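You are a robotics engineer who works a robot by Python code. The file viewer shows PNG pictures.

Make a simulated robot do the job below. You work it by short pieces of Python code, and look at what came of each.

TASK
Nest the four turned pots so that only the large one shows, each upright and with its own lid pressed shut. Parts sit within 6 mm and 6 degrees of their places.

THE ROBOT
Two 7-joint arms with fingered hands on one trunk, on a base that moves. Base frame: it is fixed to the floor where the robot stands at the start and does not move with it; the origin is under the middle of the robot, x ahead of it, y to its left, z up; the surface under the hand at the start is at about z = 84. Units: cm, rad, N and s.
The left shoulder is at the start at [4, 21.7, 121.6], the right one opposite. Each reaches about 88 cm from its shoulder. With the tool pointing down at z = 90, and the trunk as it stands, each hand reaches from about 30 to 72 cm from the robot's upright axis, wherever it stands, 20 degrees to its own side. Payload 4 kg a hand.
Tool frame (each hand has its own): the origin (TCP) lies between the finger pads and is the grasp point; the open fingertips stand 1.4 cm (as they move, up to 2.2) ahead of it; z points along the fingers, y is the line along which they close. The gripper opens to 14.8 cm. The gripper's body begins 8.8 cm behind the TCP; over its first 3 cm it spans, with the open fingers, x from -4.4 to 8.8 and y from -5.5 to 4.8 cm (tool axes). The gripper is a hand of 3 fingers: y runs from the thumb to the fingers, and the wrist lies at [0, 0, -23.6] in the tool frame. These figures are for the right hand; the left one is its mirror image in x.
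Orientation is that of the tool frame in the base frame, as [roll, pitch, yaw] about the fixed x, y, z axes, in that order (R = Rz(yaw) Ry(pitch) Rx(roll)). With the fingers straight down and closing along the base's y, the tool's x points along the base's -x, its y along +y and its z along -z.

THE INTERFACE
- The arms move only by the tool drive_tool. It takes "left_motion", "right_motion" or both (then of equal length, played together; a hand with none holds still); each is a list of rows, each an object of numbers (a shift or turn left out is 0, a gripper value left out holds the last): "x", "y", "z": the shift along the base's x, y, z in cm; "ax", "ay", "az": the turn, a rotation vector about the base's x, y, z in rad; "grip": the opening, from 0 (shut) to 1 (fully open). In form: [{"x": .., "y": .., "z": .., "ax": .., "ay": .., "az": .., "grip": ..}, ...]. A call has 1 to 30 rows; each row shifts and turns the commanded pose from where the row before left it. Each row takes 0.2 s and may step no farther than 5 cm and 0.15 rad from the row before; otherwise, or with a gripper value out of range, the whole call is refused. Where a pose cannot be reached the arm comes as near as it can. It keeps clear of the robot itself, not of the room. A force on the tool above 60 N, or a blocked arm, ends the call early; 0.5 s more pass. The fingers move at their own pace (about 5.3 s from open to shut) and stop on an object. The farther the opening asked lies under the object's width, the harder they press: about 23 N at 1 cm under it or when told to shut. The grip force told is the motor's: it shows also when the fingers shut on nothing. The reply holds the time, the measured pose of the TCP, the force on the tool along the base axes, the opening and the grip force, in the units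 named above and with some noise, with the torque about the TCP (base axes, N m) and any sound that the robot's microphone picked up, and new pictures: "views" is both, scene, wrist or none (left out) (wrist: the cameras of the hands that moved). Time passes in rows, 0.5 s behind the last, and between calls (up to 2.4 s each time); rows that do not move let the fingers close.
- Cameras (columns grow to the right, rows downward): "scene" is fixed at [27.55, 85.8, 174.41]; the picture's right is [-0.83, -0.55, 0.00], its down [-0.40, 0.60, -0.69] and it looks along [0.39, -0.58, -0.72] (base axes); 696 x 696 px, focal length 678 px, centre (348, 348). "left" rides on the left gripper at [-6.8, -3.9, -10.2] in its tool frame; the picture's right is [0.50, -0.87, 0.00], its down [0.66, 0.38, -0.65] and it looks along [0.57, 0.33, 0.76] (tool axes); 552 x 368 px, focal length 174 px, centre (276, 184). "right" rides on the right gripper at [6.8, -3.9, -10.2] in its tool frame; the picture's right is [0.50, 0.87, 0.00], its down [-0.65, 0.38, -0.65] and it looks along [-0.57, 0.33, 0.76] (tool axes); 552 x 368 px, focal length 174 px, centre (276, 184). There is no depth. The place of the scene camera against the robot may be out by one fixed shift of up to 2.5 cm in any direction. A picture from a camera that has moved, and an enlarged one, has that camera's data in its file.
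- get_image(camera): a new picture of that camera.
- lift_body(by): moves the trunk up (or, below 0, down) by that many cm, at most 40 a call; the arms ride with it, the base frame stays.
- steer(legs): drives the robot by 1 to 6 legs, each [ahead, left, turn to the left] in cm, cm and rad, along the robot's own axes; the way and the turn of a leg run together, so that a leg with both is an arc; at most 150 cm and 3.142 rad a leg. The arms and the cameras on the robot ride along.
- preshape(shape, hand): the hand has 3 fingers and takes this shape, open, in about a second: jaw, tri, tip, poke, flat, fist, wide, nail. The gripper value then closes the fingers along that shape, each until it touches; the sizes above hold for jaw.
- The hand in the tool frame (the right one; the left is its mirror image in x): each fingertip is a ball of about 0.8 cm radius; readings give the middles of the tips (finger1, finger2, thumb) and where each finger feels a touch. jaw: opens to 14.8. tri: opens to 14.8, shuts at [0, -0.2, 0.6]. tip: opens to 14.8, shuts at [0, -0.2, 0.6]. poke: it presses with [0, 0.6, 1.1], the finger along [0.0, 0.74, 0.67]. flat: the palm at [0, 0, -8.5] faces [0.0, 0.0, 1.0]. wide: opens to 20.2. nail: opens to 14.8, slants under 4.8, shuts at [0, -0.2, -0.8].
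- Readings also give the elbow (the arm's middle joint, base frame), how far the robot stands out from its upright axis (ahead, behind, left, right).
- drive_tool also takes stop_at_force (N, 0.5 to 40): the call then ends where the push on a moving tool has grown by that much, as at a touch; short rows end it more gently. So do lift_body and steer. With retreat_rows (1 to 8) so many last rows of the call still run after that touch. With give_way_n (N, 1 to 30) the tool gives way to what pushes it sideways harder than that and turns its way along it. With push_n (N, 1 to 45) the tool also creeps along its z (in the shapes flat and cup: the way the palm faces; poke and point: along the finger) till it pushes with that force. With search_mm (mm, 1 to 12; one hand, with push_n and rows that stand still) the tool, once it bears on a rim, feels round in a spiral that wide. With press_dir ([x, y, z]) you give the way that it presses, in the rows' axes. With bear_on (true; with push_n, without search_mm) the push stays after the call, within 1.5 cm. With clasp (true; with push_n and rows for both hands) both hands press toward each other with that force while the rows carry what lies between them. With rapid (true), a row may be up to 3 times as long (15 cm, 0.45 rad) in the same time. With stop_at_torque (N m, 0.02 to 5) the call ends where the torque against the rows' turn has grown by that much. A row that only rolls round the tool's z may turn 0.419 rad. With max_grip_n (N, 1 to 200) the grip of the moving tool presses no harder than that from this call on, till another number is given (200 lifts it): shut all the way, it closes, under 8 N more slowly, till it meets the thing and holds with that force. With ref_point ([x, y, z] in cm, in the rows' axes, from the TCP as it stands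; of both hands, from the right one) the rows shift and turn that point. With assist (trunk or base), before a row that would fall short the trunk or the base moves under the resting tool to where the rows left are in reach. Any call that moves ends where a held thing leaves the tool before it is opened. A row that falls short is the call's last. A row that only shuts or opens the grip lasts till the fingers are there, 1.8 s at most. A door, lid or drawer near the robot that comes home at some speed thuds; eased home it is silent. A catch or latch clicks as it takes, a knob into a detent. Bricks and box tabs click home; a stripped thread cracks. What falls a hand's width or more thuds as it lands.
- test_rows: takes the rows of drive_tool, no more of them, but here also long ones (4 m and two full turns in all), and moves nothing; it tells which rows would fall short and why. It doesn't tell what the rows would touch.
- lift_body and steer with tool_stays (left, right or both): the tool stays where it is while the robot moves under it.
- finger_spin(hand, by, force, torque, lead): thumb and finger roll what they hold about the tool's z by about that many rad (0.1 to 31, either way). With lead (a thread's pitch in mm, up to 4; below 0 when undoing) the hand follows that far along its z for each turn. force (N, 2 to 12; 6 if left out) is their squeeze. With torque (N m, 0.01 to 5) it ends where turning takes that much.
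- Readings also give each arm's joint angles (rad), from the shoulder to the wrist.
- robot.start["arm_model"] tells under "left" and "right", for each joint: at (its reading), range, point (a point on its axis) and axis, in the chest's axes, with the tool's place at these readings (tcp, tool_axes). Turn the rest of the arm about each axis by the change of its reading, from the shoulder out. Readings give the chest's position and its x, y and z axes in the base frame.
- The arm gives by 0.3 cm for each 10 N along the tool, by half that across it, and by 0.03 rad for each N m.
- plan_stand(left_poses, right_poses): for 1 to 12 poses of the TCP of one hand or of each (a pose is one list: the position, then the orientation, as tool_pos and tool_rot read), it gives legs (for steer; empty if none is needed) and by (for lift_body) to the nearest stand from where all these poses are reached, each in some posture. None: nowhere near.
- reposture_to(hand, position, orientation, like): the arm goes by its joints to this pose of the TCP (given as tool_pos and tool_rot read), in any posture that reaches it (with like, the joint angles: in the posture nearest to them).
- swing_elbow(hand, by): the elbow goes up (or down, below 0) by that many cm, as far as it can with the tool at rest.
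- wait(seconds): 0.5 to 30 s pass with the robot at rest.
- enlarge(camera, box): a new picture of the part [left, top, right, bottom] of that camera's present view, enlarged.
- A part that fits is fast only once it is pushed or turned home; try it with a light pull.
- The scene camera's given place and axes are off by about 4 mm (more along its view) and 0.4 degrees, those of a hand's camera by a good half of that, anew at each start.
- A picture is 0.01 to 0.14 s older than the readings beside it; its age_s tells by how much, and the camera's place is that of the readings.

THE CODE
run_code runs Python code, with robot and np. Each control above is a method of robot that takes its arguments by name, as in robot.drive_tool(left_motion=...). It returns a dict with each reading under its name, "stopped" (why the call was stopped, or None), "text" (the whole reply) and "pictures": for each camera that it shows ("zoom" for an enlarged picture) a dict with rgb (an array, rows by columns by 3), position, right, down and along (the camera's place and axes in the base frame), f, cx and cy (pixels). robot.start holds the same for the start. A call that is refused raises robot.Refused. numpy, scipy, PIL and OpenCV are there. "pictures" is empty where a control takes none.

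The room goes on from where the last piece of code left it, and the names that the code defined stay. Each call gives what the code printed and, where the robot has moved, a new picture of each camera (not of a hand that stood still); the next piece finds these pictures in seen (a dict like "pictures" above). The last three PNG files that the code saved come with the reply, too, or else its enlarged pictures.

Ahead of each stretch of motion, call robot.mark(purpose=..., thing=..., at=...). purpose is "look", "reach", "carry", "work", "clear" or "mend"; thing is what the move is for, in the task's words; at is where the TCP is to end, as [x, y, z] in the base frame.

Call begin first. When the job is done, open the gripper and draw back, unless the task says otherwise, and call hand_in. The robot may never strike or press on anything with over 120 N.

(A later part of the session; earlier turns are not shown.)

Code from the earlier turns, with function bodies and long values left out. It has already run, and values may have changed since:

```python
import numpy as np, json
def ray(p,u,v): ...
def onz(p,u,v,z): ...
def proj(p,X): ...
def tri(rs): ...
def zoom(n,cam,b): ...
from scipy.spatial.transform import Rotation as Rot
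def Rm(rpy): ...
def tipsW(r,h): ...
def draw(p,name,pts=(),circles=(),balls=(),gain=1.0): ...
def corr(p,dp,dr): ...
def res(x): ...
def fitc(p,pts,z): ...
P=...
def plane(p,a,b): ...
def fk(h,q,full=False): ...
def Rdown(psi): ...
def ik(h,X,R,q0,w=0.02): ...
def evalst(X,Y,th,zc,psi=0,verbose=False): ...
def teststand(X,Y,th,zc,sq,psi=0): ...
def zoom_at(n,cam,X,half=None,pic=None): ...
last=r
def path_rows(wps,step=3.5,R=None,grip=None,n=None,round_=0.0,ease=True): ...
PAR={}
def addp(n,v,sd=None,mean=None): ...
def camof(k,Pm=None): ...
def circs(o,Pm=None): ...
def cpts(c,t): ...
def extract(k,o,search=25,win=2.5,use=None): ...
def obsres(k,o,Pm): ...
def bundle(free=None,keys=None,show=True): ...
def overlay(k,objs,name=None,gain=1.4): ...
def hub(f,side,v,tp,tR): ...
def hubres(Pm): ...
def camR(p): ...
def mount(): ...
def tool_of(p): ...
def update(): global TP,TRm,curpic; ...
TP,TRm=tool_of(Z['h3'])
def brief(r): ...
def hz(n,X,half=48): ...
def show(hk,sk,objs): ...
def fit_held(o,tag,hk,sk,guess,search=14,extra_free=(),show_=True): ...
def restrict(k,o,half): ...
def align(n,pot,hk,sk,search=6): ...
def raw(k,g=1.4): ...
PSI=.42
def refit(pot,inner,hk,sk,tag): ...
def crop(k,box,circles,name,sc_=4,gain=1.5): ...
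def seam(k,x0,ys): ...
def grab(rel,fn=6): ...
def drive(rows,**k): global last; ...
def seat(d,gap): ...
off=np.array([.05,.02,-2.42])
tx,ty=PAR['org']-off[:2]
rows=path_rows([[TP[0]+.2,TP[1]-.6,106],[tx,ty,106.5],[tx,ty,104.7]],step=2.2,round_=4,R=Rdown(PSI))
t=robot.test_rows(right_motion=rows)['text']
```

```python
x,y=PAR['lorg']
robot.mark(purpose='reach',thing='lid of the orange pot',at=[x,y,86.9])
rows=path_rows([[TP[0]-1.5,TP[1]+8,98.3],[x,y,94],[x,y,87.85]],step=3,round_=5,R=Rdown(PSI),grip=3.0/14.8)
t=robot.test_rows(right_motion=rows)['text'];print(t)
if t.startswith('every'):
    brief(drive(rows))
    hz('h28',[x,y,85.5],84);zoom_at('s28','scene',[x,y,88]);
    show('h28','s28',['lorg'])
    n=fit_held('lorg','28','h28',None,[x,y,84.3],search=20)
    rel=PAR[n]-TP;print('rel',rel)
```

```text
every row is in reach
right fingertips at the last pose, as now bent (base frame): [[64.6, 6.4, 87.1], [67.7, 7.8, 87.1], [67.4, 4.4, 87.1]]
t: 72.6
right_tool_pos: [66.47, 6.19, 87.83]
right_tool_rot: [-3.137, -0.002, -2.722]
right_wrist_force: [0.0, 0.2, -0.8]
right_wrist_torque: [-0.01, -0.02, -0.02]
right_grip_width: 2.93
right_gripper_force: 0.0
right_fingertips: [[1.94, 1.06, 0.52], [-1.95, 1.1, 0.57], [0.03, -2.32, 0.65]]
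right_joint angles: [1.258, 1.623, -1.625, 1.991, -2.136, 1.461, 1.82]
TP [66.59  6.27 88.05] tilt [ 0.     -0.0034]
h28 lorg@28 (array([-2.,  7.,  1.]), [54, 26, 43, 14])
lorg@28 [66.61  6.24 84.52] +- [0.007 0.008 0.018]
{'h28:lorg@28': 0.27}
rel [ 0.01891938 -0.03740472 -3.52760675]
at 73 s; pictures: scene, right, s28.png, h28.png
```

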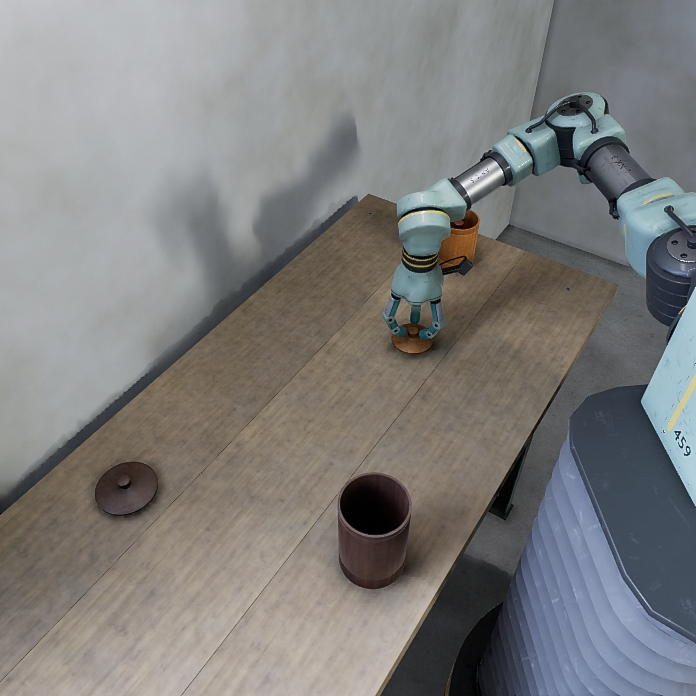

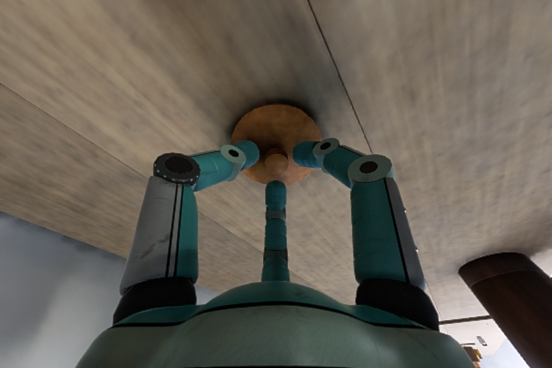

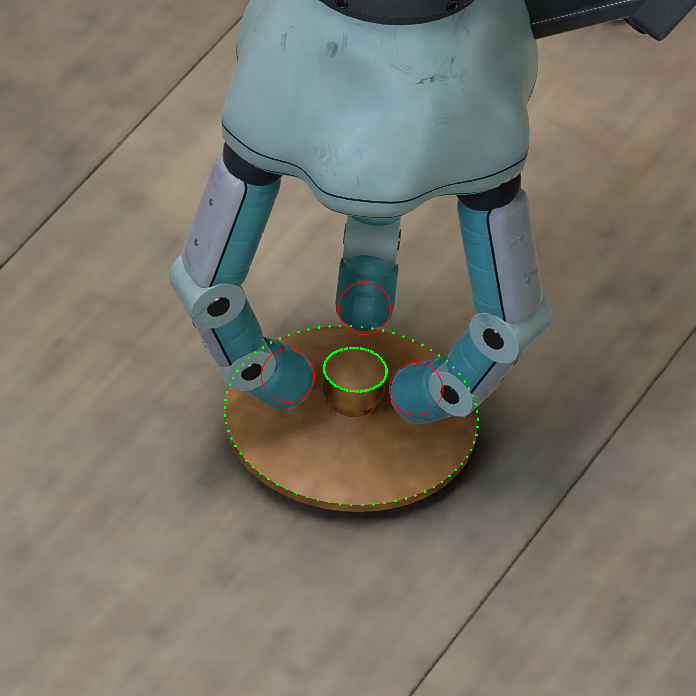

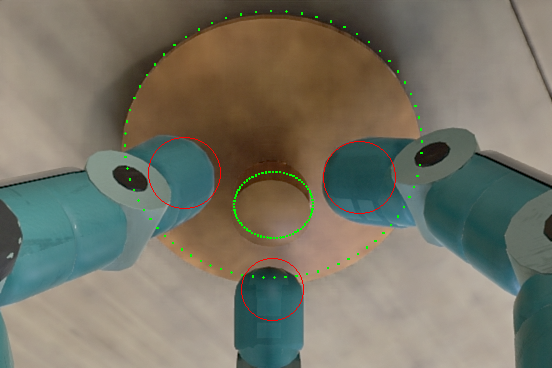

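```python
robot.mark(purpose='reach',thing='lid of the orange pot',at=[x,y,86.85])
grab(rel,8)
hz('h29',[x,y,85.4],92)
n=fit_held('lorg','29','h29',None,[x,y,84.3],search=20);off=PAR[n]-TP;print('rel',off,last['right_touch'])
overlay('h29',[n])
ok=all(isinstance(t,(list,tuple,np.ndarray)) for t in last['right_touch']) and off[2]>-2.65 and 1.1<last['right_grip_width']<1.8
if ok:
    tx,ty=PAR['org']-off[:2]
    robot.mark(purpose='carry',thing='lid of the orange pot',at=[tx,ty,96.95])
    brief(drive(path_rows([[TP[0]+.3,TP[1]-2,99.5],[tx,ty,100.5],[tx,ty,98.2]],step=2.8,round_=5,R=Rdown(PSI))))
    hz('h30',[tx,ty,95.3],100);zoom_at('s30','scene',[tx,ty,94]);
    addp('lorg@30',TP+off,.5)
    d,gap=align('lorg@30','org','h30','s30',search=8)
    show('h30','s30',['org','lorg@30'])
```

```text
t: 75.5
right_tool_pos: [66.72, 6.34, 86.58]
right_tool_rot: [-3.137, 0.0, -2.722]
right_wrist_force: [0.1, -0.3, 2.0]
right_wrist_torque: [0.06, -0.04, -0.06]
right_grip_width: 2.52
right_gripper_force: 0.2
right_fingertips: [[1.83, 1.02, 0.59], [-1.72, 0.91, 0.68], [-0.08, -2.14, 0.57]]
right_touch: [-, [-1.84, 0.6, 1.55], -]
right_joint angles: [1.234, 1.607, -1.641, 1.974, -2.135, 1.412, 1.843]
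stopped in row 12 (right hand): the force on the tool changed by as much as was asked; the commanded pose now lies on the row's line, as far along as the tool got
TP [66.68  6.27 86.72] tilt [ 0.0016 -0.0031]
t: 76.7
right_tool_pos: [66.58, 6.28, 86.67]
right_tool_rot: [-3.139, 0.001, -2.723]
right_wrist_force: [-0.5, 0.5, 1.2]
right_mean force: [0.58, 1.07, 2.51]
right_wrist_torque: [0.0, -0.02, 0.01]
right_grip_width: 1.42
right_gripper_force: 8.2
right_fingertips: [[1.48, 0.82, 0.54], [-1.08, 0.62, 0.61], [0.04, -1.67, 0.62]]
right_touch: [[1.05, 0.49, 0.64], [-0.85, 0.33, 0.97], [0.1, -0.94, 0.62]]
right_joint angles: [1.236, 1.609, -1.639, 1.976, -2.135, 1.415, 1.841]
TP [66.63  6.32 86.85] tilt [ 0.001  -0.0016]
h29 lorg@29 (array([-1.  , -3.  ,  1.02]), [53, 27, 20, 8])
lorg@29 [66.46  6.05 84.41] +- [0.008 0.008 0.021]
{'h29:lorg@29': 0.24}
rel [-0.1727597  -0.26447584 -2.4437722 ] [[1.05, 0.49, 0.64], [-0.85, 0.33, 0.97], [0.1, -0.94, 0.62]]
t: 80.9
right_tool_pos: [71.37, -19.02, 97.96]
right_tool_rot: [3.141, -0.004, -2.722]
right_wrist_force: [0.4, -0.2, -1.8]
right_wrist_torque: [-0.03, 0.0, 0.01]
right_grip_width: 1.34
right_gripper_force: 6.1
right_fingertips: [[1.48, 0.82, 0.54], [-1.08, 0.62, 0.61], [0.04, -1.67, 0.62]]
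right_touch: [[1.09, 0.4, 0.64], [-0.63, 0.39, 0.84], [0.07, -1.0, 0.71]]
right_joint angles: [1.314, 1.904, -1.454, 1.382, -2.012, 1.765, 0.78]
TP [ 71.29 -19.02  98.06] tilt [-0.003  -0.0007]
lorg@30 [ 71.08 -19.3   95.47] +- [0.013 0.012 0.012]
v[ 71.29 -19.02  98.06] [-0.0235 -0.0184 -0.1     0.0001 -0.0001  0.    ] +- [0.012 0.011 0.029 0.001 0.001 0.001]
{'h30:lorg@30': 0.49, 'h30:org': 0.36, 's30:lorg@30': 0.42, 's30:org': 0.25}
move [-0.055  0.084] flange gap 0.99 lid-TP [-0.18 -0.26 -2.48]
at 81 s; pictures: scene, right, o_h29.png, s30.png, h30.png
```

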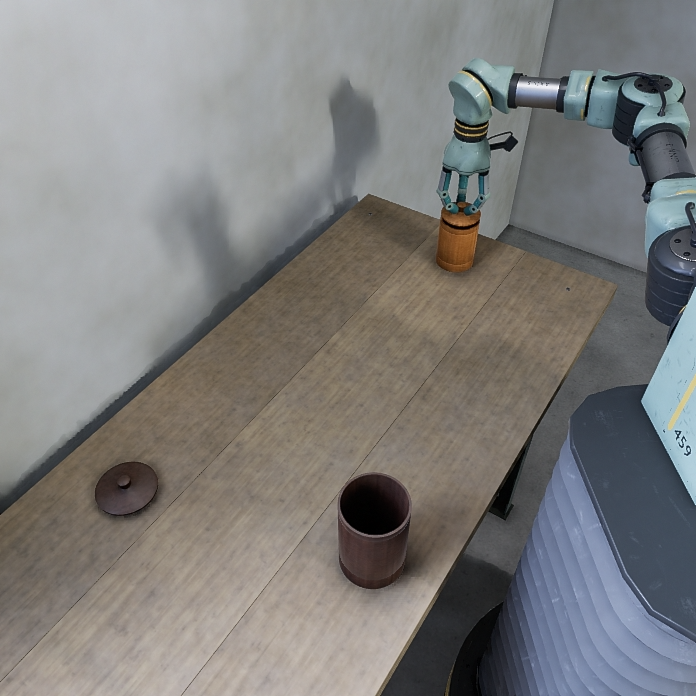

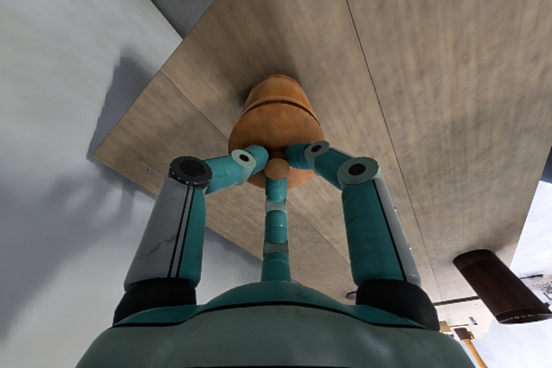

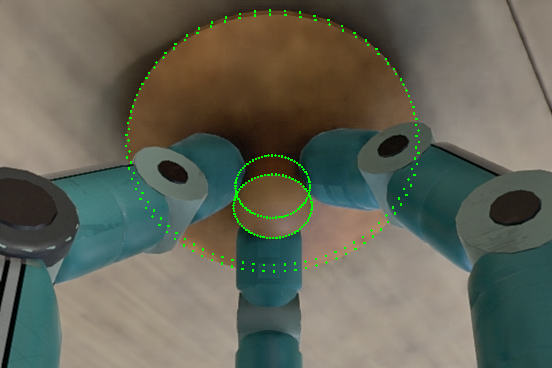

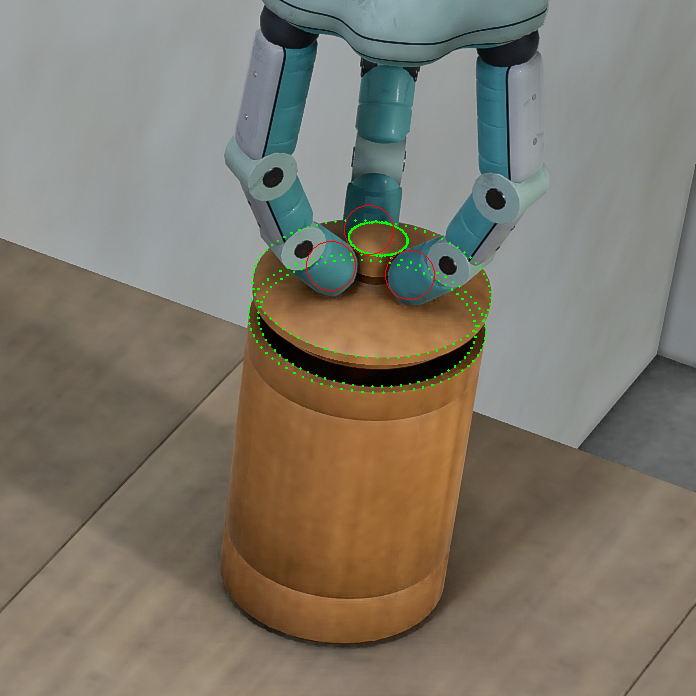

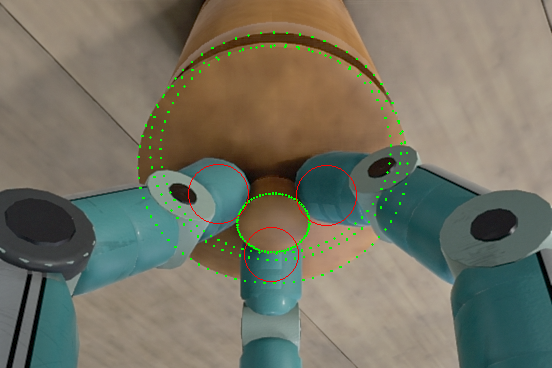

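```python
robot.mark(purpose='work',thing='lid of the orange pot',at=[TP[0]+d[0],TP[1]+d[1],97.0])
seat(d,gap)
hz('h31',[tx,ty,95],100);zoom_at('s31','scene',[tx,ty,93]);
addp('lorg@31',TP+off,.5)
d,gap=align('lorg@31','org','h31','s31',search=8)
raw('h31',1.6);raw('s31',1.2)
```

```text
t: 84.2
right_tool_pos: [71.21, -19.03, 97.12]
right_tool_rot: [3.141, -0.002, -2.722]
right_wrist_force: [-0.3, -0.5, 1.2]
right_wrist_torque: [-0.01, -0.01, 0.03]
right_grip_width: 1.38
right_gripper_force: 8.2
right_fingertips: [[1.48, 0.82, 0.54], [-1.08, 0.62, 0.61], [0.02, -1.49, 0.55]]
right_touch: [[1.04, 0.55, 0.55], [-0.72, 0.26, 0.88], [0.1, -0.98, 0.51]]
right_joint angles: [1.323, 1.902, -1.487, 1.388, -1.995, 1.728, 0.799]
stopped in row 14 (right hand): the force on the tool changed by as much as was asked; the commanded pose now lies on the row's line, as far along as the tool got
TP [ 71.25 -18.92  97.09] tilt [-0.0019 -0.002 ]
lorg@31 [ 71.03 -19.24  94.58] +- [0.014 0.012 0.013]
v[ 71.25 -18.92  97.09] [-0.0067 -0.0306 -0.0616 -0.     -0.      0.    ] +- [0.013 0.011 0.028 0.001 0.001 0.001]
{'h31:lorg@31': 0.51, 'h31:org': 0.54, 's31:lorg@31': 0.52, 's31:org': 0.31}
move [-0.007  0.025] flange gap 0.1 lid-TP [-0.21 -0.29 -2.45]
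at 84 s; pictures: scene, right, h31.png, s31.png
```

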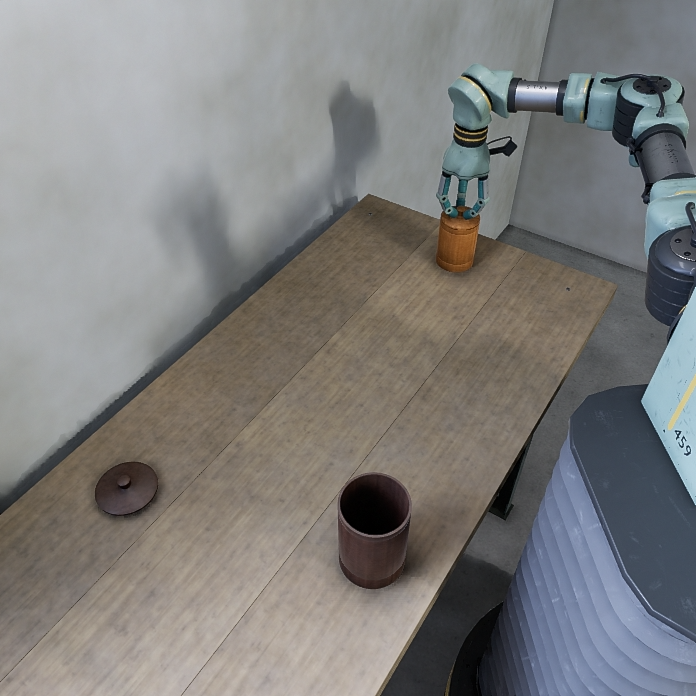

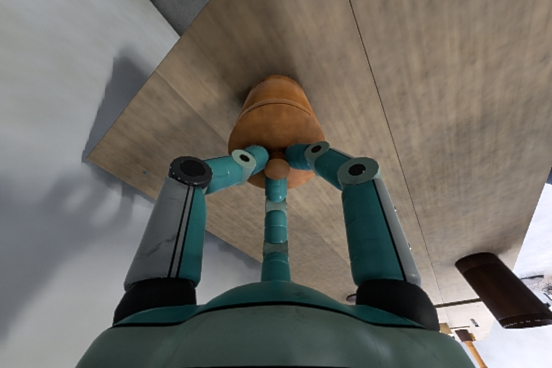

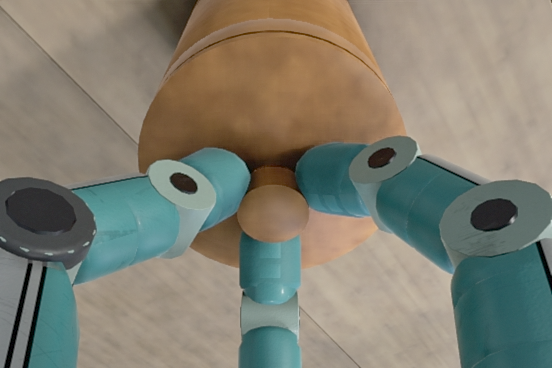

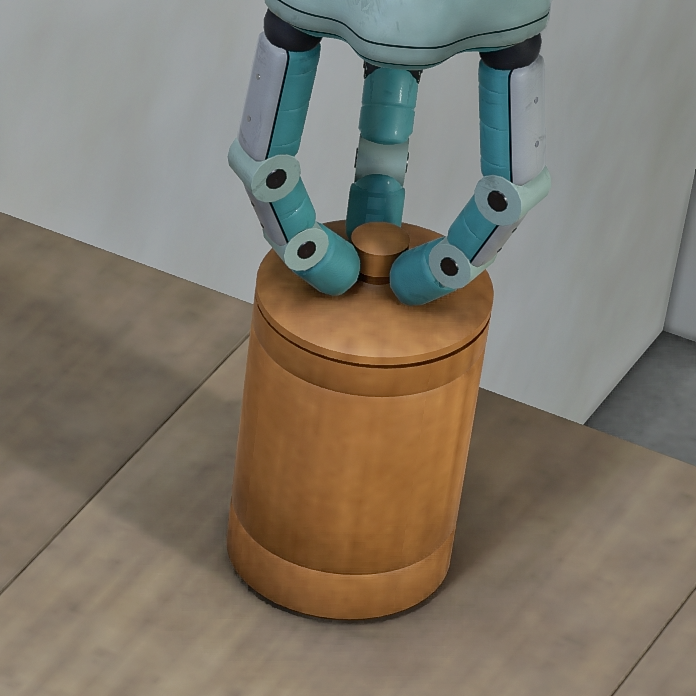

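```python
robot.mark(purpose='work',thing='lid of the orange pot',at=[TP[0],TP[1],96.85])
brief(drive([dict(z=0.0)]*6,push_n=18))
zoom_at('s32','scene',[tx,ty,93]);raw('s32',1.2)
if 'snap' in last['text']:
    robot.mark(purpose='work',thing='orange pot (light pull on its lid)',at=[TP[0],TP[1],98.0])
    brief(drive([dict(z=.3),dict(z=.4),dict(z=.5),dict(z=.6)]))
    hz('h33',[tx,ty,96],100);zoom_at('s33','scene',[tx,ty,93]);raw('h33',1.6);raw('s33',1.2)
```

```text
t: 85.5
right_tool_pos: [71.2, -18.89, 96.8]
right_tool_rot: [-3.137, 0.007, -2.723]
right_wrist_force: [1.9, -0.7, 15.6]
right_mean force: [0.81, -0.28, 11.17]
right_wrist_torque: [0.06, -0.11, 0.01]
right_grip_width: 1.52
right_gripper_force: 7.9
right_fingertips: [[1.55, 0.72, 0.58], [-0.99, 0.48, 0.45], [-0.01, -1.67, 0.59]]
right_touch: [[1.06, 0.34, 0.67], [-1.03, 0.06, 1.19], [0.06, -1.05, 0.61]]
right_joint angles: [1.33, 1.901, -1.504, 1.386, -1.983, 1.702, 0.81]
heard: snap
TP [ 71.18 -18.83  96.84] tilt [ 0.0077 -0.0014]
t: 86.9
right_tool_pos: [71.26, -18.82, 97.91]
right_tool_rot: [-3.14, -0.003, -2.724]
right_wrist_force: [-0.2, 0.5, -1.7]
right_wrist_torque: [0.01, 0.02, -0.03]
right_grip_width: 1.35
right_gripper_force: 7.3
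right_fingertips: [[1.45, 0.76, 0.65], [-1.1, 0.64, 0.75], [0.0, -1.42, 0.59]]
right_touch: [[1.0, 0.54, 0.59], [-0.59, 0.33, 0.74], [0.12, -0.99, 0.62]]
right_joint angles: [1.297, 1.906, -1.449, 1.389, -1.998, 1.749, 0.791]
TP [ 71.26 -18.95  97.96] tilt [-0.0021 -0.0026]
at 87 s; pictures: scene, right, s32.png, h33.png, s33.png
```

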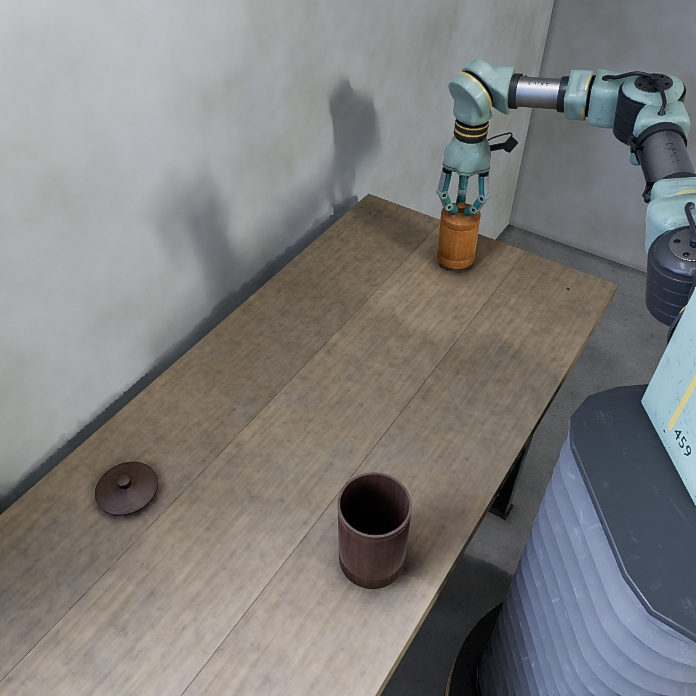

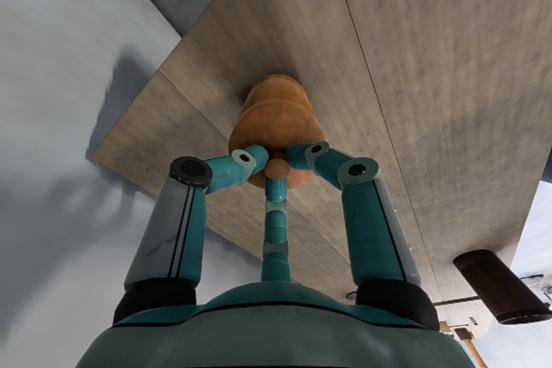

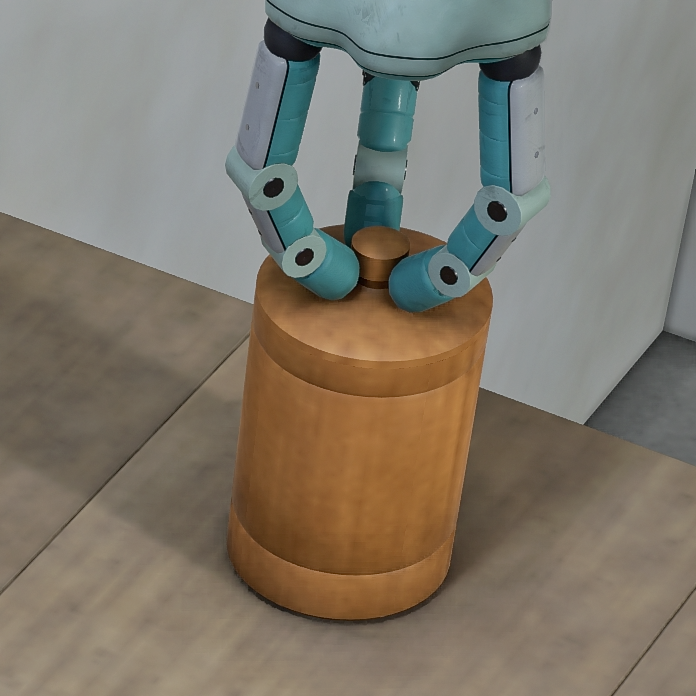

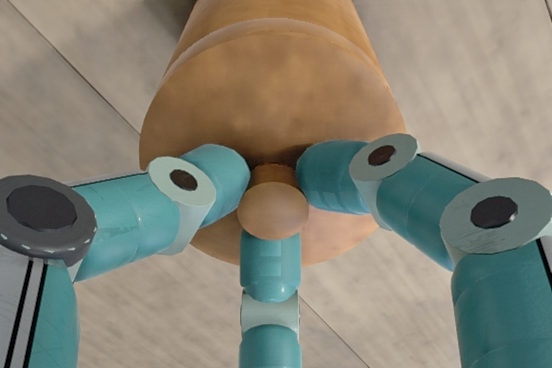

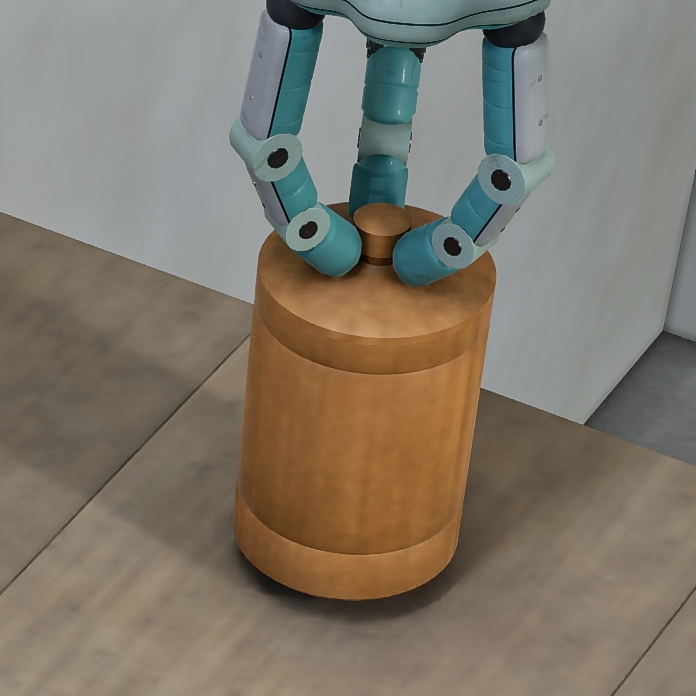

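```python
n=fit_held('lorg','33','h33',None,TP+off,search=10);off=PAR[n]-TP;print('rel',off)
tx,ty=PAR['big']-off[:2]
robot.mark(purpose='carry',thing='orange pot into the large pot',at=[tx,ty,97.6])
rows=path_rows([[TP[0]-.5,TP[1]+2,101.5],[64,12,105],[55.5,34,114],[tx,ty,114.5],[tx,ty,112.5]],n=30,round_=10,R=Rdown(PSI))
t=robot.test_rows(right_motion=rows)['text'];print(t,max(np.linalg.norm([r_['x'],r_['y'],r_['z']]) for r_ in rows))
if t.startswith('every'):
    brief(drive(rows))
    hz('h34',[tx,ty,105],110);zoom_at('s34','scene',[tx,ty,104.5],90);
    addp('lorg@34',TP+off,.5)
    d,gap=align('lorg@34','big','h34','s34',search=8)
    c=PAR['lorg@34'];zb=circs('lorg@34')[1][2]-10.55
    for k in ('h34','s34'): draw(camof(k),k,circles=[cc[:4] for o in ('big','lorg@34') for cc in circs(o) if not cc[4]]+[(c[0],c[1],zb,3.9)],gain=1.4)
```

```text
h33 lorg@33 (array([1., 1., 1.]), [47, 21, 15, 7])
lorg@33 [ 71.08 -19.17  95.49] +- [0.01  0.011 0.027]
{'h33:lorg@33': 0.44}
rel [-0.17567238 -0.2264708  -2.47083744]
every row is in reach
right fingertips at the last pose, as now bent (base frame): [[48.1, 47.2, 111.8], [50.5, 48.1, 111.7], [50.4, 45.8, 111.8]] 3.387969963511853
t: 94.0
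right_tool_pos: [49.82, 47.1, 112.44]
right_tool_rot: [3.14, -0.006, -2.714]
right_wrist_force: [0.2, 0.2, -2.4]
right_wrist_torque: [0.04, 0.01, 0.02]
right_grip_width: 1.4
right_gripper_force: 7.7
right_fingertips: [[1.45, 0.76, 0.65], [-1.11, 0.69, 0.54], [0.0, -1.42, 0.59]]
right_touch: [[1.11, 0.54, 0.55], [-0.61, 0.35, 0.8], [0.02, -0.96, 0.66]]
right_joint angles: [1.696, 0.454, -1.258, 1.868, -2.258, 2.405, 2.395]
TP [ 49.79  47.15 112.39] tilt [-0.0031 -0.    ]
lorg@34 [ 49.63  46.91 109.85] +- [0.013 0.016 0.03 ]
v[ 49.79  47.15 112.39] [-0.0014 -0.0428 -0.0204 -0.0002  0.0006  0.    ] +- [0.016 0.016 0.044 0.001 0.001 0.001]
{'h34:lorg@34': 0.75, 'h34:big': 0.39, 's34:lorg@34': 0.49, 's34:big': 0.25}
move [-0.002  0.028] flange gap 11.57 lid-TP [-0.16 -0.2  -2.52]
at 94 s; pictures: scene, right, h34.png, s34.png
```

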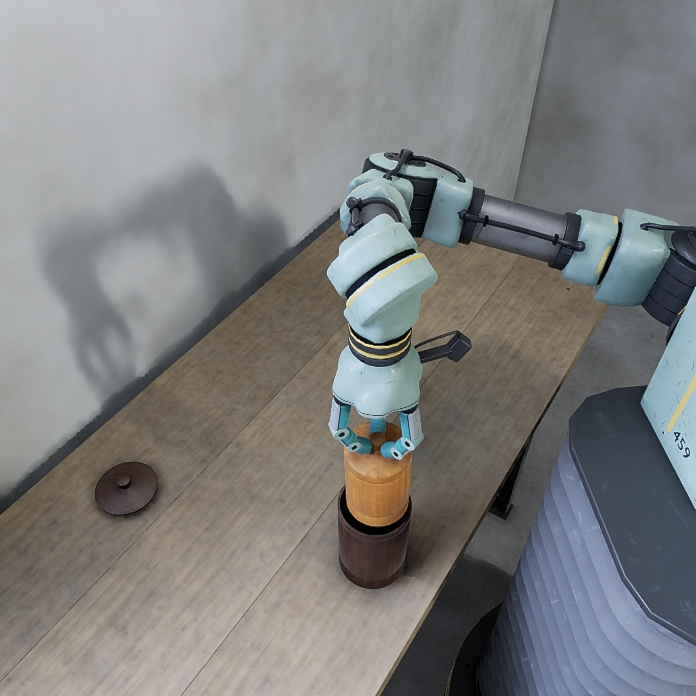

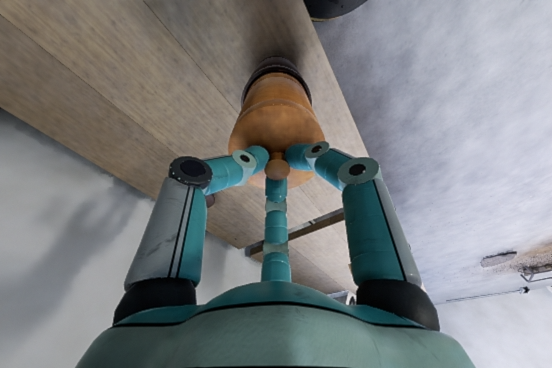

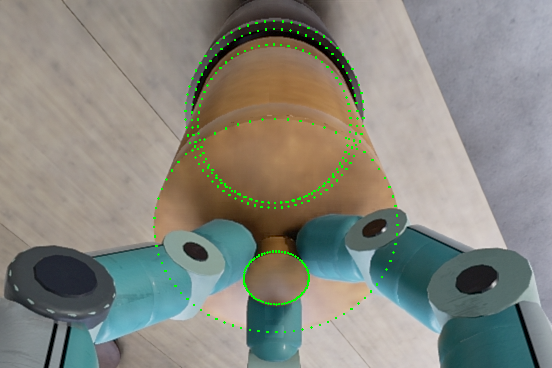

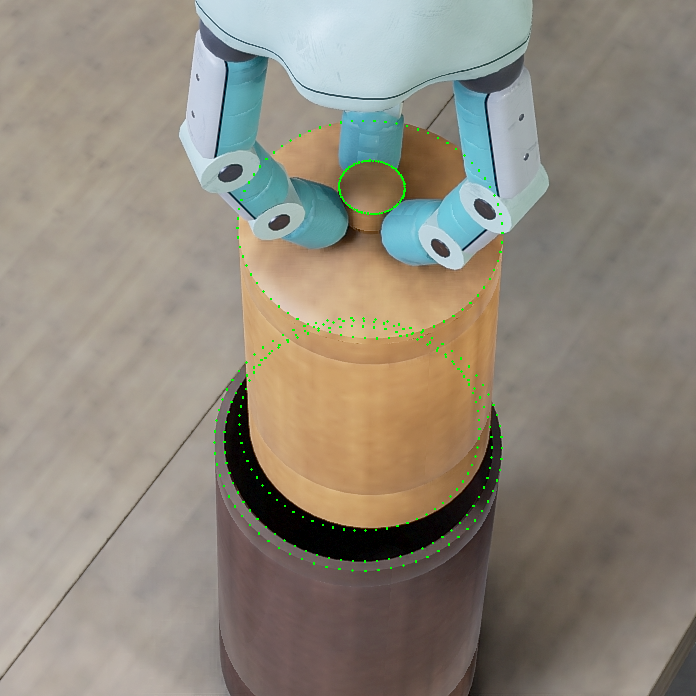

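```python
robot.mark(purpose='carry',thing='orange pot into the large pot',at=[tx,ty,97.6])
brief(drive([dict(z=-.3,ax=.009,ay=-.005)]*2+[dict(z=-.95)]*14+[dict(z=-.12)]*12,stop_at_force=3))
hz('h35',[tx,ty,98],110);zoom_at('s35','scene',[tx,ty,96],70);
raw('h35',1.6);raw('s35',1.2)
```

```text
t: 102.7
right_tool_pos: [49.73, 47.05, 97.55]
right_tool_rot: [3.131, 0.009, -2.714]
right_wrist_force: [-0.3, -0.6, -3.1]
right_wrist_torque: [0.02, 0.02, -0.01]
right_grip_width: 1.45
right_gripper_force: 7.9
right_fingertips: [[1.5, 0.68, 0.66], [-1.07, 0.59, 0.66], [0.04, -1.62, 0.51]]
right_touch: [[1.12, 0.45, 0.56], [-0.47, 0.36, 0.58], [0.13, -0.98, 0.63]]
right_joint angles: [1.384, 0.489, -1.339, 1.986, -2.452, 2.19, 2.534]
stopped in row 27 (right hand): the force on the tool changed by as much as was asked; the commanded pose now lies on the row's line, as far along as the tool got
TP [49.78 47.   97.6 ] tilt [0.0039 0.0153]
at 103 s; pictures: scene, right, h35.png, s35.png
```

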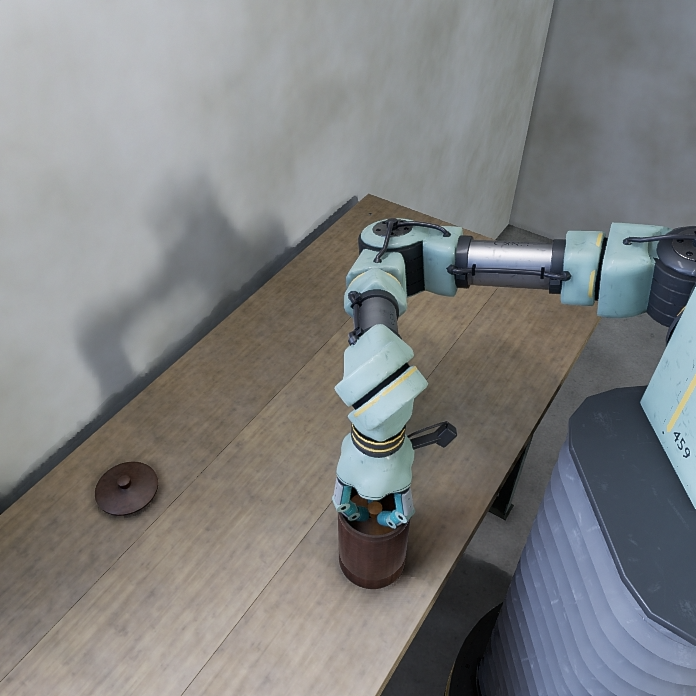

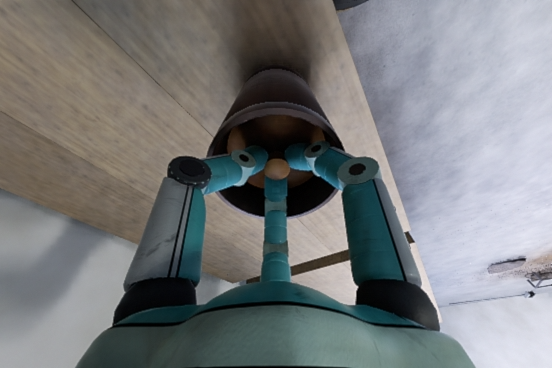

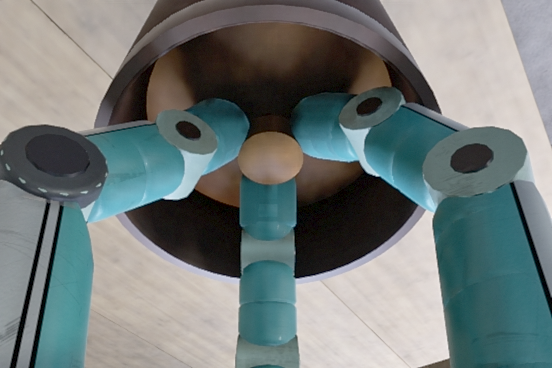

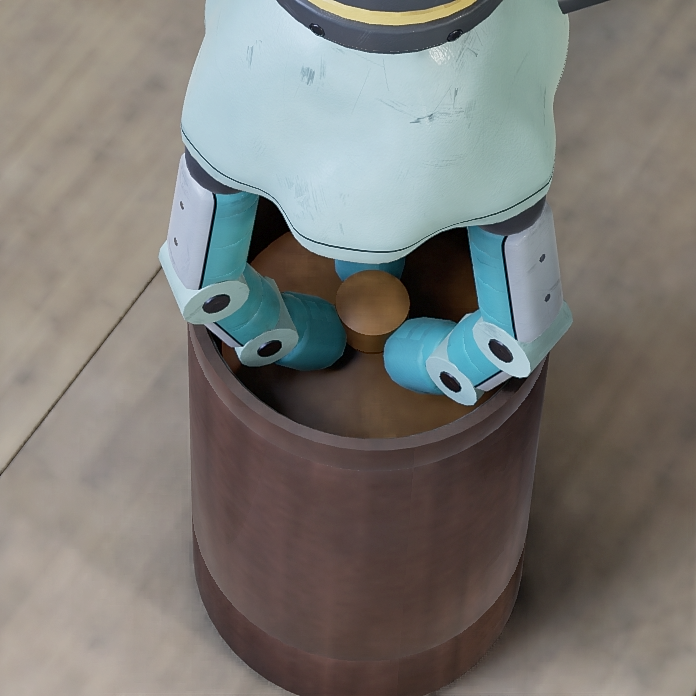

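```python
robot.mark(purpose='clear',thing='orange pot',at=[TP[0],TP[1],102])
brief(drive([dict(z=.05,grip=1.9/14.8),dict(z=.15,grip=2.3/14.8),dict(z=.2),dict(z=.2),dict(z=.5),dict(z=1.0),dict(z=1.2,ax=-.008,ay=.002),dict(z=1.1,ax=-.008,ay=.002)]))
hz('h36',[tx,ty,98.2],100);zoom_at('s36','scene',[tx,ty,96],70);
refit('big','lorg','h36','s36','36')
```

```text
t: 105.0
right_tool_pos: [49.91, 47.17, 102.15]
right_tool_rot: [3.141, 0.005, -2.714]
right_wrist_force: [0.6, -0.2, -0.9]
right_wrist_torque: [-0.01, 0.02, 0.02]
right_grip_width: 2.38
right_gripper_force: 0.1
right_fingertips: [[1.69, 1.02, 0.58], [-1.68, 1.07, 0.59], [-0.05, -2.05, 0.55]]
right_joint angles: [1.482, 0.478, -1.314, 1.963, -2.382, 2.258, 2.499]
TP [ 49.79  47.06 102.2 ] tilt [0.0025 0.0015]
lorg@36 [49.51 46.85 95.09] +- [0.01  0.01  0.019]
v[ 49.79  47.06 102.2 ] [ 0.0455  0.1537 -0.1334  0.      0.0001 -0.    ] +- [0.01  0.011 0.018 0.001 0.001 0.001]
big [49.62 46.96] +- [0.006 0.007]
{'h36:lorg@36': 0.25, 'h36:big': 0.27, 's36:lorg@36': 0.15, 's36:big': 0.38}
inner off [-0.11 -0.11] floor 0.61 knob under rim 0.98
at 105 s; pictures: scene, right, s36.png, h36.png
```

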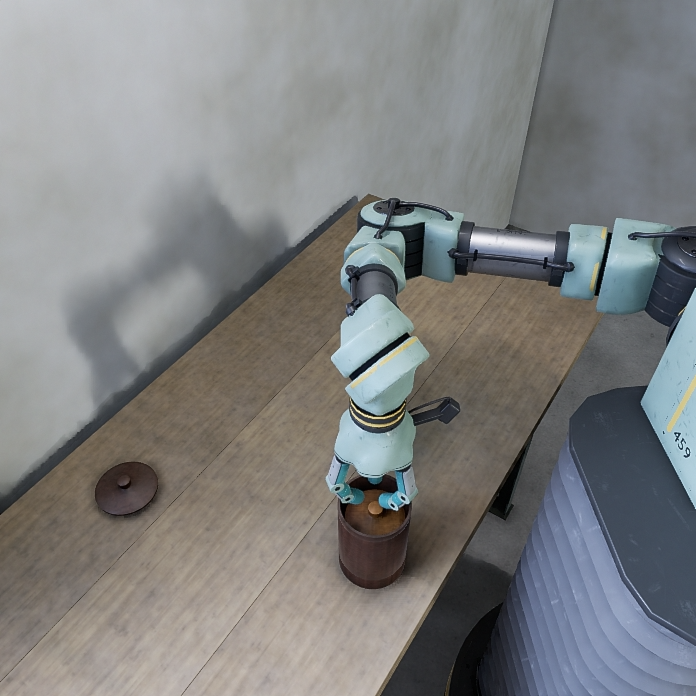

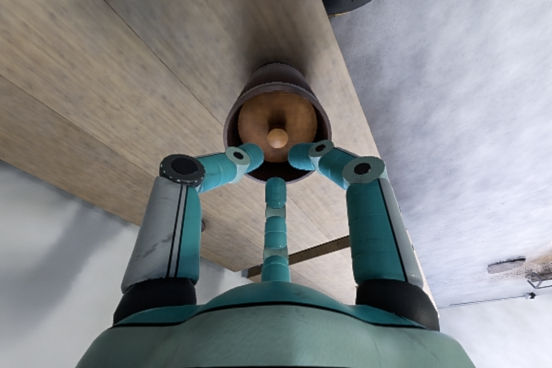

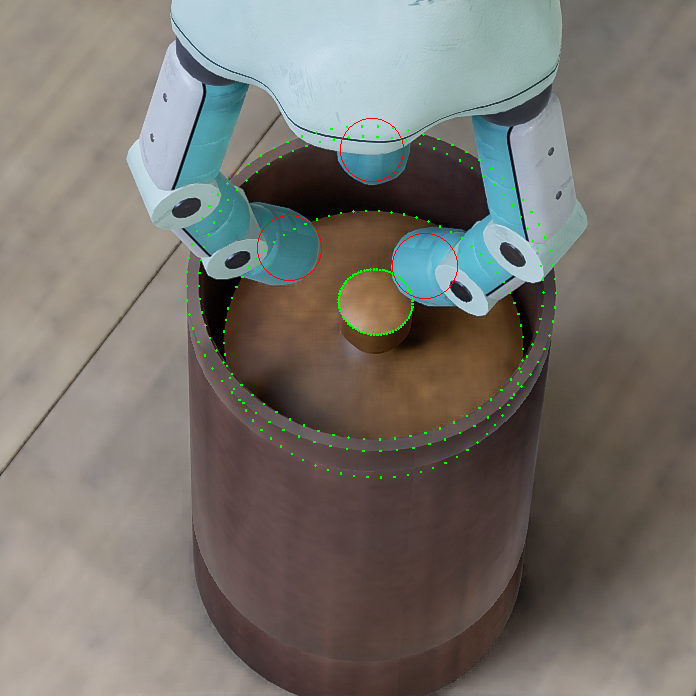

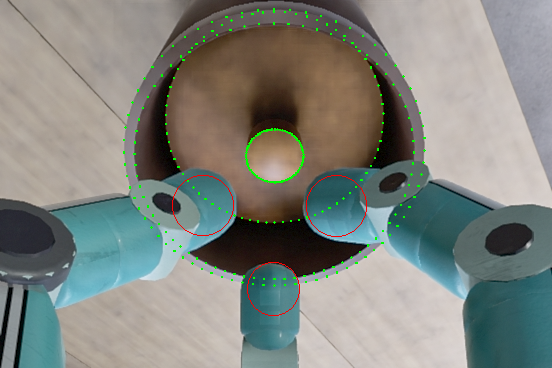

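```python
P['lbig']=list(PAR['lbig']);P['big']=list(PAR['big'])
seq=[('lbig',86.3),('lbig',94),('big',105),('big',99.8)]
out=[]
for X in (12,13.5):
  for th in (.69,.8,.9):
    for Y in (40,42,44,46,48):
      for zc in (106,109,112):
        e=evalst(X,Y,th,zc,psi=-.1)
        sh=np.array([X+3.76*np.cos(th)+21.8*np.sin(th),Y+3.76*np.sin(th)-21.8*np.cos(th),zc])
        if e[0]<.05: out.append((X,th,Y,zc,float(e[1]),float(e[2]),round(float(np.linalg.norm(np.array(P['lbig']+[110])-sh)),1),round(float(np.linalg.norm(np.array(P['big']+[123.5])-sh)),1)))
for o in out: print(o)
q=camof('full')
for z in (90,95,100): print(z,[onz(q,*uv,z)[:2].round(1) for uv in [(585,397),(568,422),(568,445),(620,580),(655,612)]])
print(last['robot x, y, heading'],last['chest position'])
```

```text
(12, 0.69, 46, 109, 0.24, 2.41, 63.8, 29.7)
(12, 0.69, 46, 112, 0.4, 2.46, 63.9, 28.3)
(12, 0.69, 48, 106, 0.4, 2.39, 63.1, 30.3)
(12, 0.69, 48, 109, 0.51, 2.45, 63.0, 28.7)
(12, 0.8, 42, 106, 0.19, 2.35, 63.5, 31.4)
(12, 0.8, 42, 109, 0.43, 2.4, 63.4, 29.8)
(12, 0.8, 42, 112, 0.5, 2.45, 63.4, 28.5)
(12, 0.8, 44, 106, 0.52, 2.39, 62.6, 30.3)
(12, 0.8, 44, 109, 0.6, 2.45, 62.5, 28.7)
(12, 0.8, 46, 106, 0.65, 2.42, 61.8, 29.4)
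(12, 0.8, 48, 106, 0.75, 2.45, 61.0, 28.5)
(12, 0.9, 40, 106, 0.54, 2.37, 62.6, 30.8)
(12, 0.9, 40, 109, 0.62, 2.43, 62.4, 29.2)
(12, 0.9, 42, 106, 0.67, 2.41, 61.6, 29.7)
(12, 0.9, 44, 106, 0.77, 2.45, 60.8, 28.7)
(13.5, 0.69, 44, 106, 0.24, 2.35, 63.5, 31.3)
(13.5, 0.69, 44, 109, 0.44, 2.41, 63.4, 29.8)
(13.5, 0.69, 44, 112, 0.51, 2.45, 63.4, 28.4)
(13.5, 0.69, 46, 106, 0.53, 2.39, 62.6, 30.3)
(13.5, 0.69, 46, 109, 0.61, 2.45, 62.5, 28.6)
(13.5, 0.69, 48, 106, 0.66, 2.42, 61.8, 29.3)
(13.5, 0.8, 40, 106, 0.4, 2.34, 63.1, 31.7)
(13.5, 0.8, 40, 109, 0.51, 2.39, 63.0, 30.1)
(13.5, 0.8, 40, 112, 0.57, 2.44, 63.1, 28.8)
(13.5, 0.8, 42, 106, 0.59, 2.38, 62.2, 30.5)
(13.5, 0.8, 42, 109, 0.66, 2.44, 62.1, 28.9)
(13.5, 0.8, 44, 106, 0.72, 2.42, 61.3, 29.4)
(13.5, 0.8, 46, 106, 0.81, 2.46, 60.4, 28.4)
(13.5, 0.9, 40, 106, 0.73, 2.4, 61.2, 29.9)
(13.5, 0.9, 40, 109, 0.78, 2.46, 61.1, 28.2)
(13.5, 0.9, 42, 106, 0.82, 2.44, 60.3, 28.8)
90 [array([34.4,  7. ]), array([34.9, 13.3]), array([33.2, 17.5]), array([19.8, 34.2]), array([14.8, 35.9])]
95 [array([34. , 11.7]), array([34.4, 17.7]), array([32.9, 21.6]), array([20.2, 37.3]), array([15.5, 38.9])]
100 [array([33.6, 16.4]), array([33.9, 22. ]), array([32.5, 25.7]), array([20.6, 40.5]), array([16.2, 42. ])]
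[10.57, 26.01, 0.692] [10.59, 26.51, 121.69]
at 105 s; pictures: none, as the robot has not moved
```

```python
def Rz(a): return Rot.from_rotvec([0,0,a]).as_matrix()
def teststand2(X,Y,th,zc,pts):
    X0,Y0,th0=last['robot x, y, heading'];cur=np.array(last['right_tool_pos']);rows=[];ps=PSI
    for p_,psi in pts:
        t=Rz(th0)@Rz(th).T@(np.array(p_)-[X,Y,zc])+[X0,Y0,121.6];d=t-cur;cur=t;a=psi-th+th0
        rows.append(dict(x=d[0],y=d[1],z=d[2],az=a-ps));ps=a
    return robot.test_rows(right_motion=rows)['text'].split('\n')[0]
for st in [(13,43.5,.8,106),(13,43.5,.8,104),(13,42.5,.8,108)]:
  for psb in (.5,.8):
    print(st,psb,teststand2(*st,[(P['lbig']+[92],.9),(P['lbig']+[86.3],.9),([80,56.5,100],.9),([60,50,105],psb),(P['big']+[105],psb),(P['big']+[99.7],psb),(P['big']+[108],psb),([57,52,111],psb)]))
```

```text
(13, 43.5, 0.8, 106) 0.5 every row is in reach
(13, 43.5, 0.8, 106) 0.8 every row is in reach
(13, 43.5, 0.8, 104) 0.5 every row is in reach
(13, 43.5, 0.8, 104) 0.8 every row is in reach
(13, 42.5, 0.8, 108) 0.5 every row is in reach
(13, 42.5, 0.8, 108) 0.8 every row is in reach
at 105 s; pictures: scene
```

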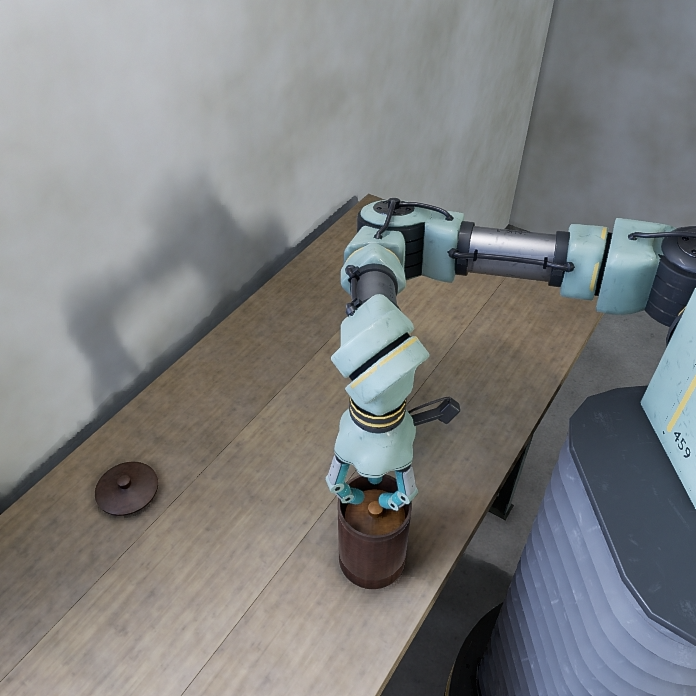

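```python
x,y=PAR['lbig']
X0,Y0,th0=last['robot x, y, heading'];X1,Y1,th1=13,43.5,.8;dth=th1-th0
pre=Rz(-dth)@(np.array([85,57.8,107.5])-[X1,Y1,0])+[X0,Y0,0]
PSI=.9
robot.mark(purpose='reach',thing='lid of the large pot',at=[x,y,86.85])
rows=path_rows([[TP[0]+5,TP[1]-2,105],pre],step=4.2,round_=5,R=Rdown(PSI-dth),grip=3.0/14.8)
t=robot.test_rows(right_motion=rows)['text'];print(pre,t)
if t.startswith('every'):
    brief(drive(rows))
    V=np.array([[np.sin(dth),-(1-np.cos(dth))],[1-np.cos(dth),np.sin(dth)]])/dth
    al=np.linalg.solve(V,(Rz(-th0)@[X1-X0,Y1-Y0,0])[:2]);print(al)
    last=robot.steer(legs=[[float(al[0]),float(al[1]),float(dth)]]);print(last['text'])
```

```text
[ 83.69190342  32.46579116 107.5       ] every row is in reach
right fingertips at the last pose, as now bent (base frame): [[81.7, 32.0, 106.7], [84.1, 34.4, 106.7], [85.0, 31.1, 106.7]]
t: 108.7
right_tool_pos: [83.64, 32.63, 107.7]
right_tool_rot: [3.141, 0.0, -2.357]
right_wrist_force: [0.3, 0.7, 0.0]
right_wrist_torque: [0.02, -0.03, -0.01]
right_grip_width: 3.08
right_gripper_force: 0.1
right_fingertips: [[2.01, 1.1, 0.62], [-1.98, 1.1, 0.66], [0.06, -2.31, 0.58]]
right_joint angles: [1.772, 0.744, -1.648, 0.932, -2.21, 2.105, 0.948]
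TP [ 83.64  32.56 107.47] tilt [-0.0001  0.0006]
[13.66183164 11.20100922]
t: 110.9
left_tool_pos: [7.7, 95.33, 115.15]
left_tool_rot: [-3.14, 0.001, -2.337]
left_wrist_force: [0.4, -0.3, -0.4]
left_wrist_torque: [0.02, -0.01, -0.03]
left_grip_width: 14.79
left_gripper_force: 0.1
left_shape: jaw
left_fingertips: [[-7.16, 4.13, 0.55], [7.06, 4.18, 0.6], [-0.03, -8.23, 0.54]]
left_joint angles: [-0.119, 2.061, 0.34, 2.08, -1.616, 1.808, -1.531]
left_elbow: [-19.21, 87.16, 139.42]
right_tool_pos: [84.95, 57.88, 107.48]
right_tool_rot: [3.142, 0.001, -2.248]
right_wrist_force: [0.8, 0.4, 0.0]
right_wrist_torque: [-0.03, -0.03, 0.02]
right_grip_width: 3.08
right_gripper_force: 0.0
right_shape: jaw
right_fingertips: [[2.01, 1.1, 0.62], [-1.98, 1.1, 0.66], [0.06, -2.31, 0.58]]
right_joint angles: [1.773, 0.745, -1.646, 0.937, -2.21, 2.107, 0.951]
right_elbow: [67.28, 36.02, 127.3]
trunk travel left (down, up): [-38.9, 11.7]
robot x, y, heading: [12.61, 43.45, 0.803]
stands out: [66.1, 27.6, 61.5, 51.2]
chest position: [13.19, 44.0, 121.7]
chest axes: [[0.694, 0.72, -0.0035], [-0.72, 0.694, 0.0], [0.0024, 0.0025, 1.0]]
at 111 s; pictures: scene, right, left
```

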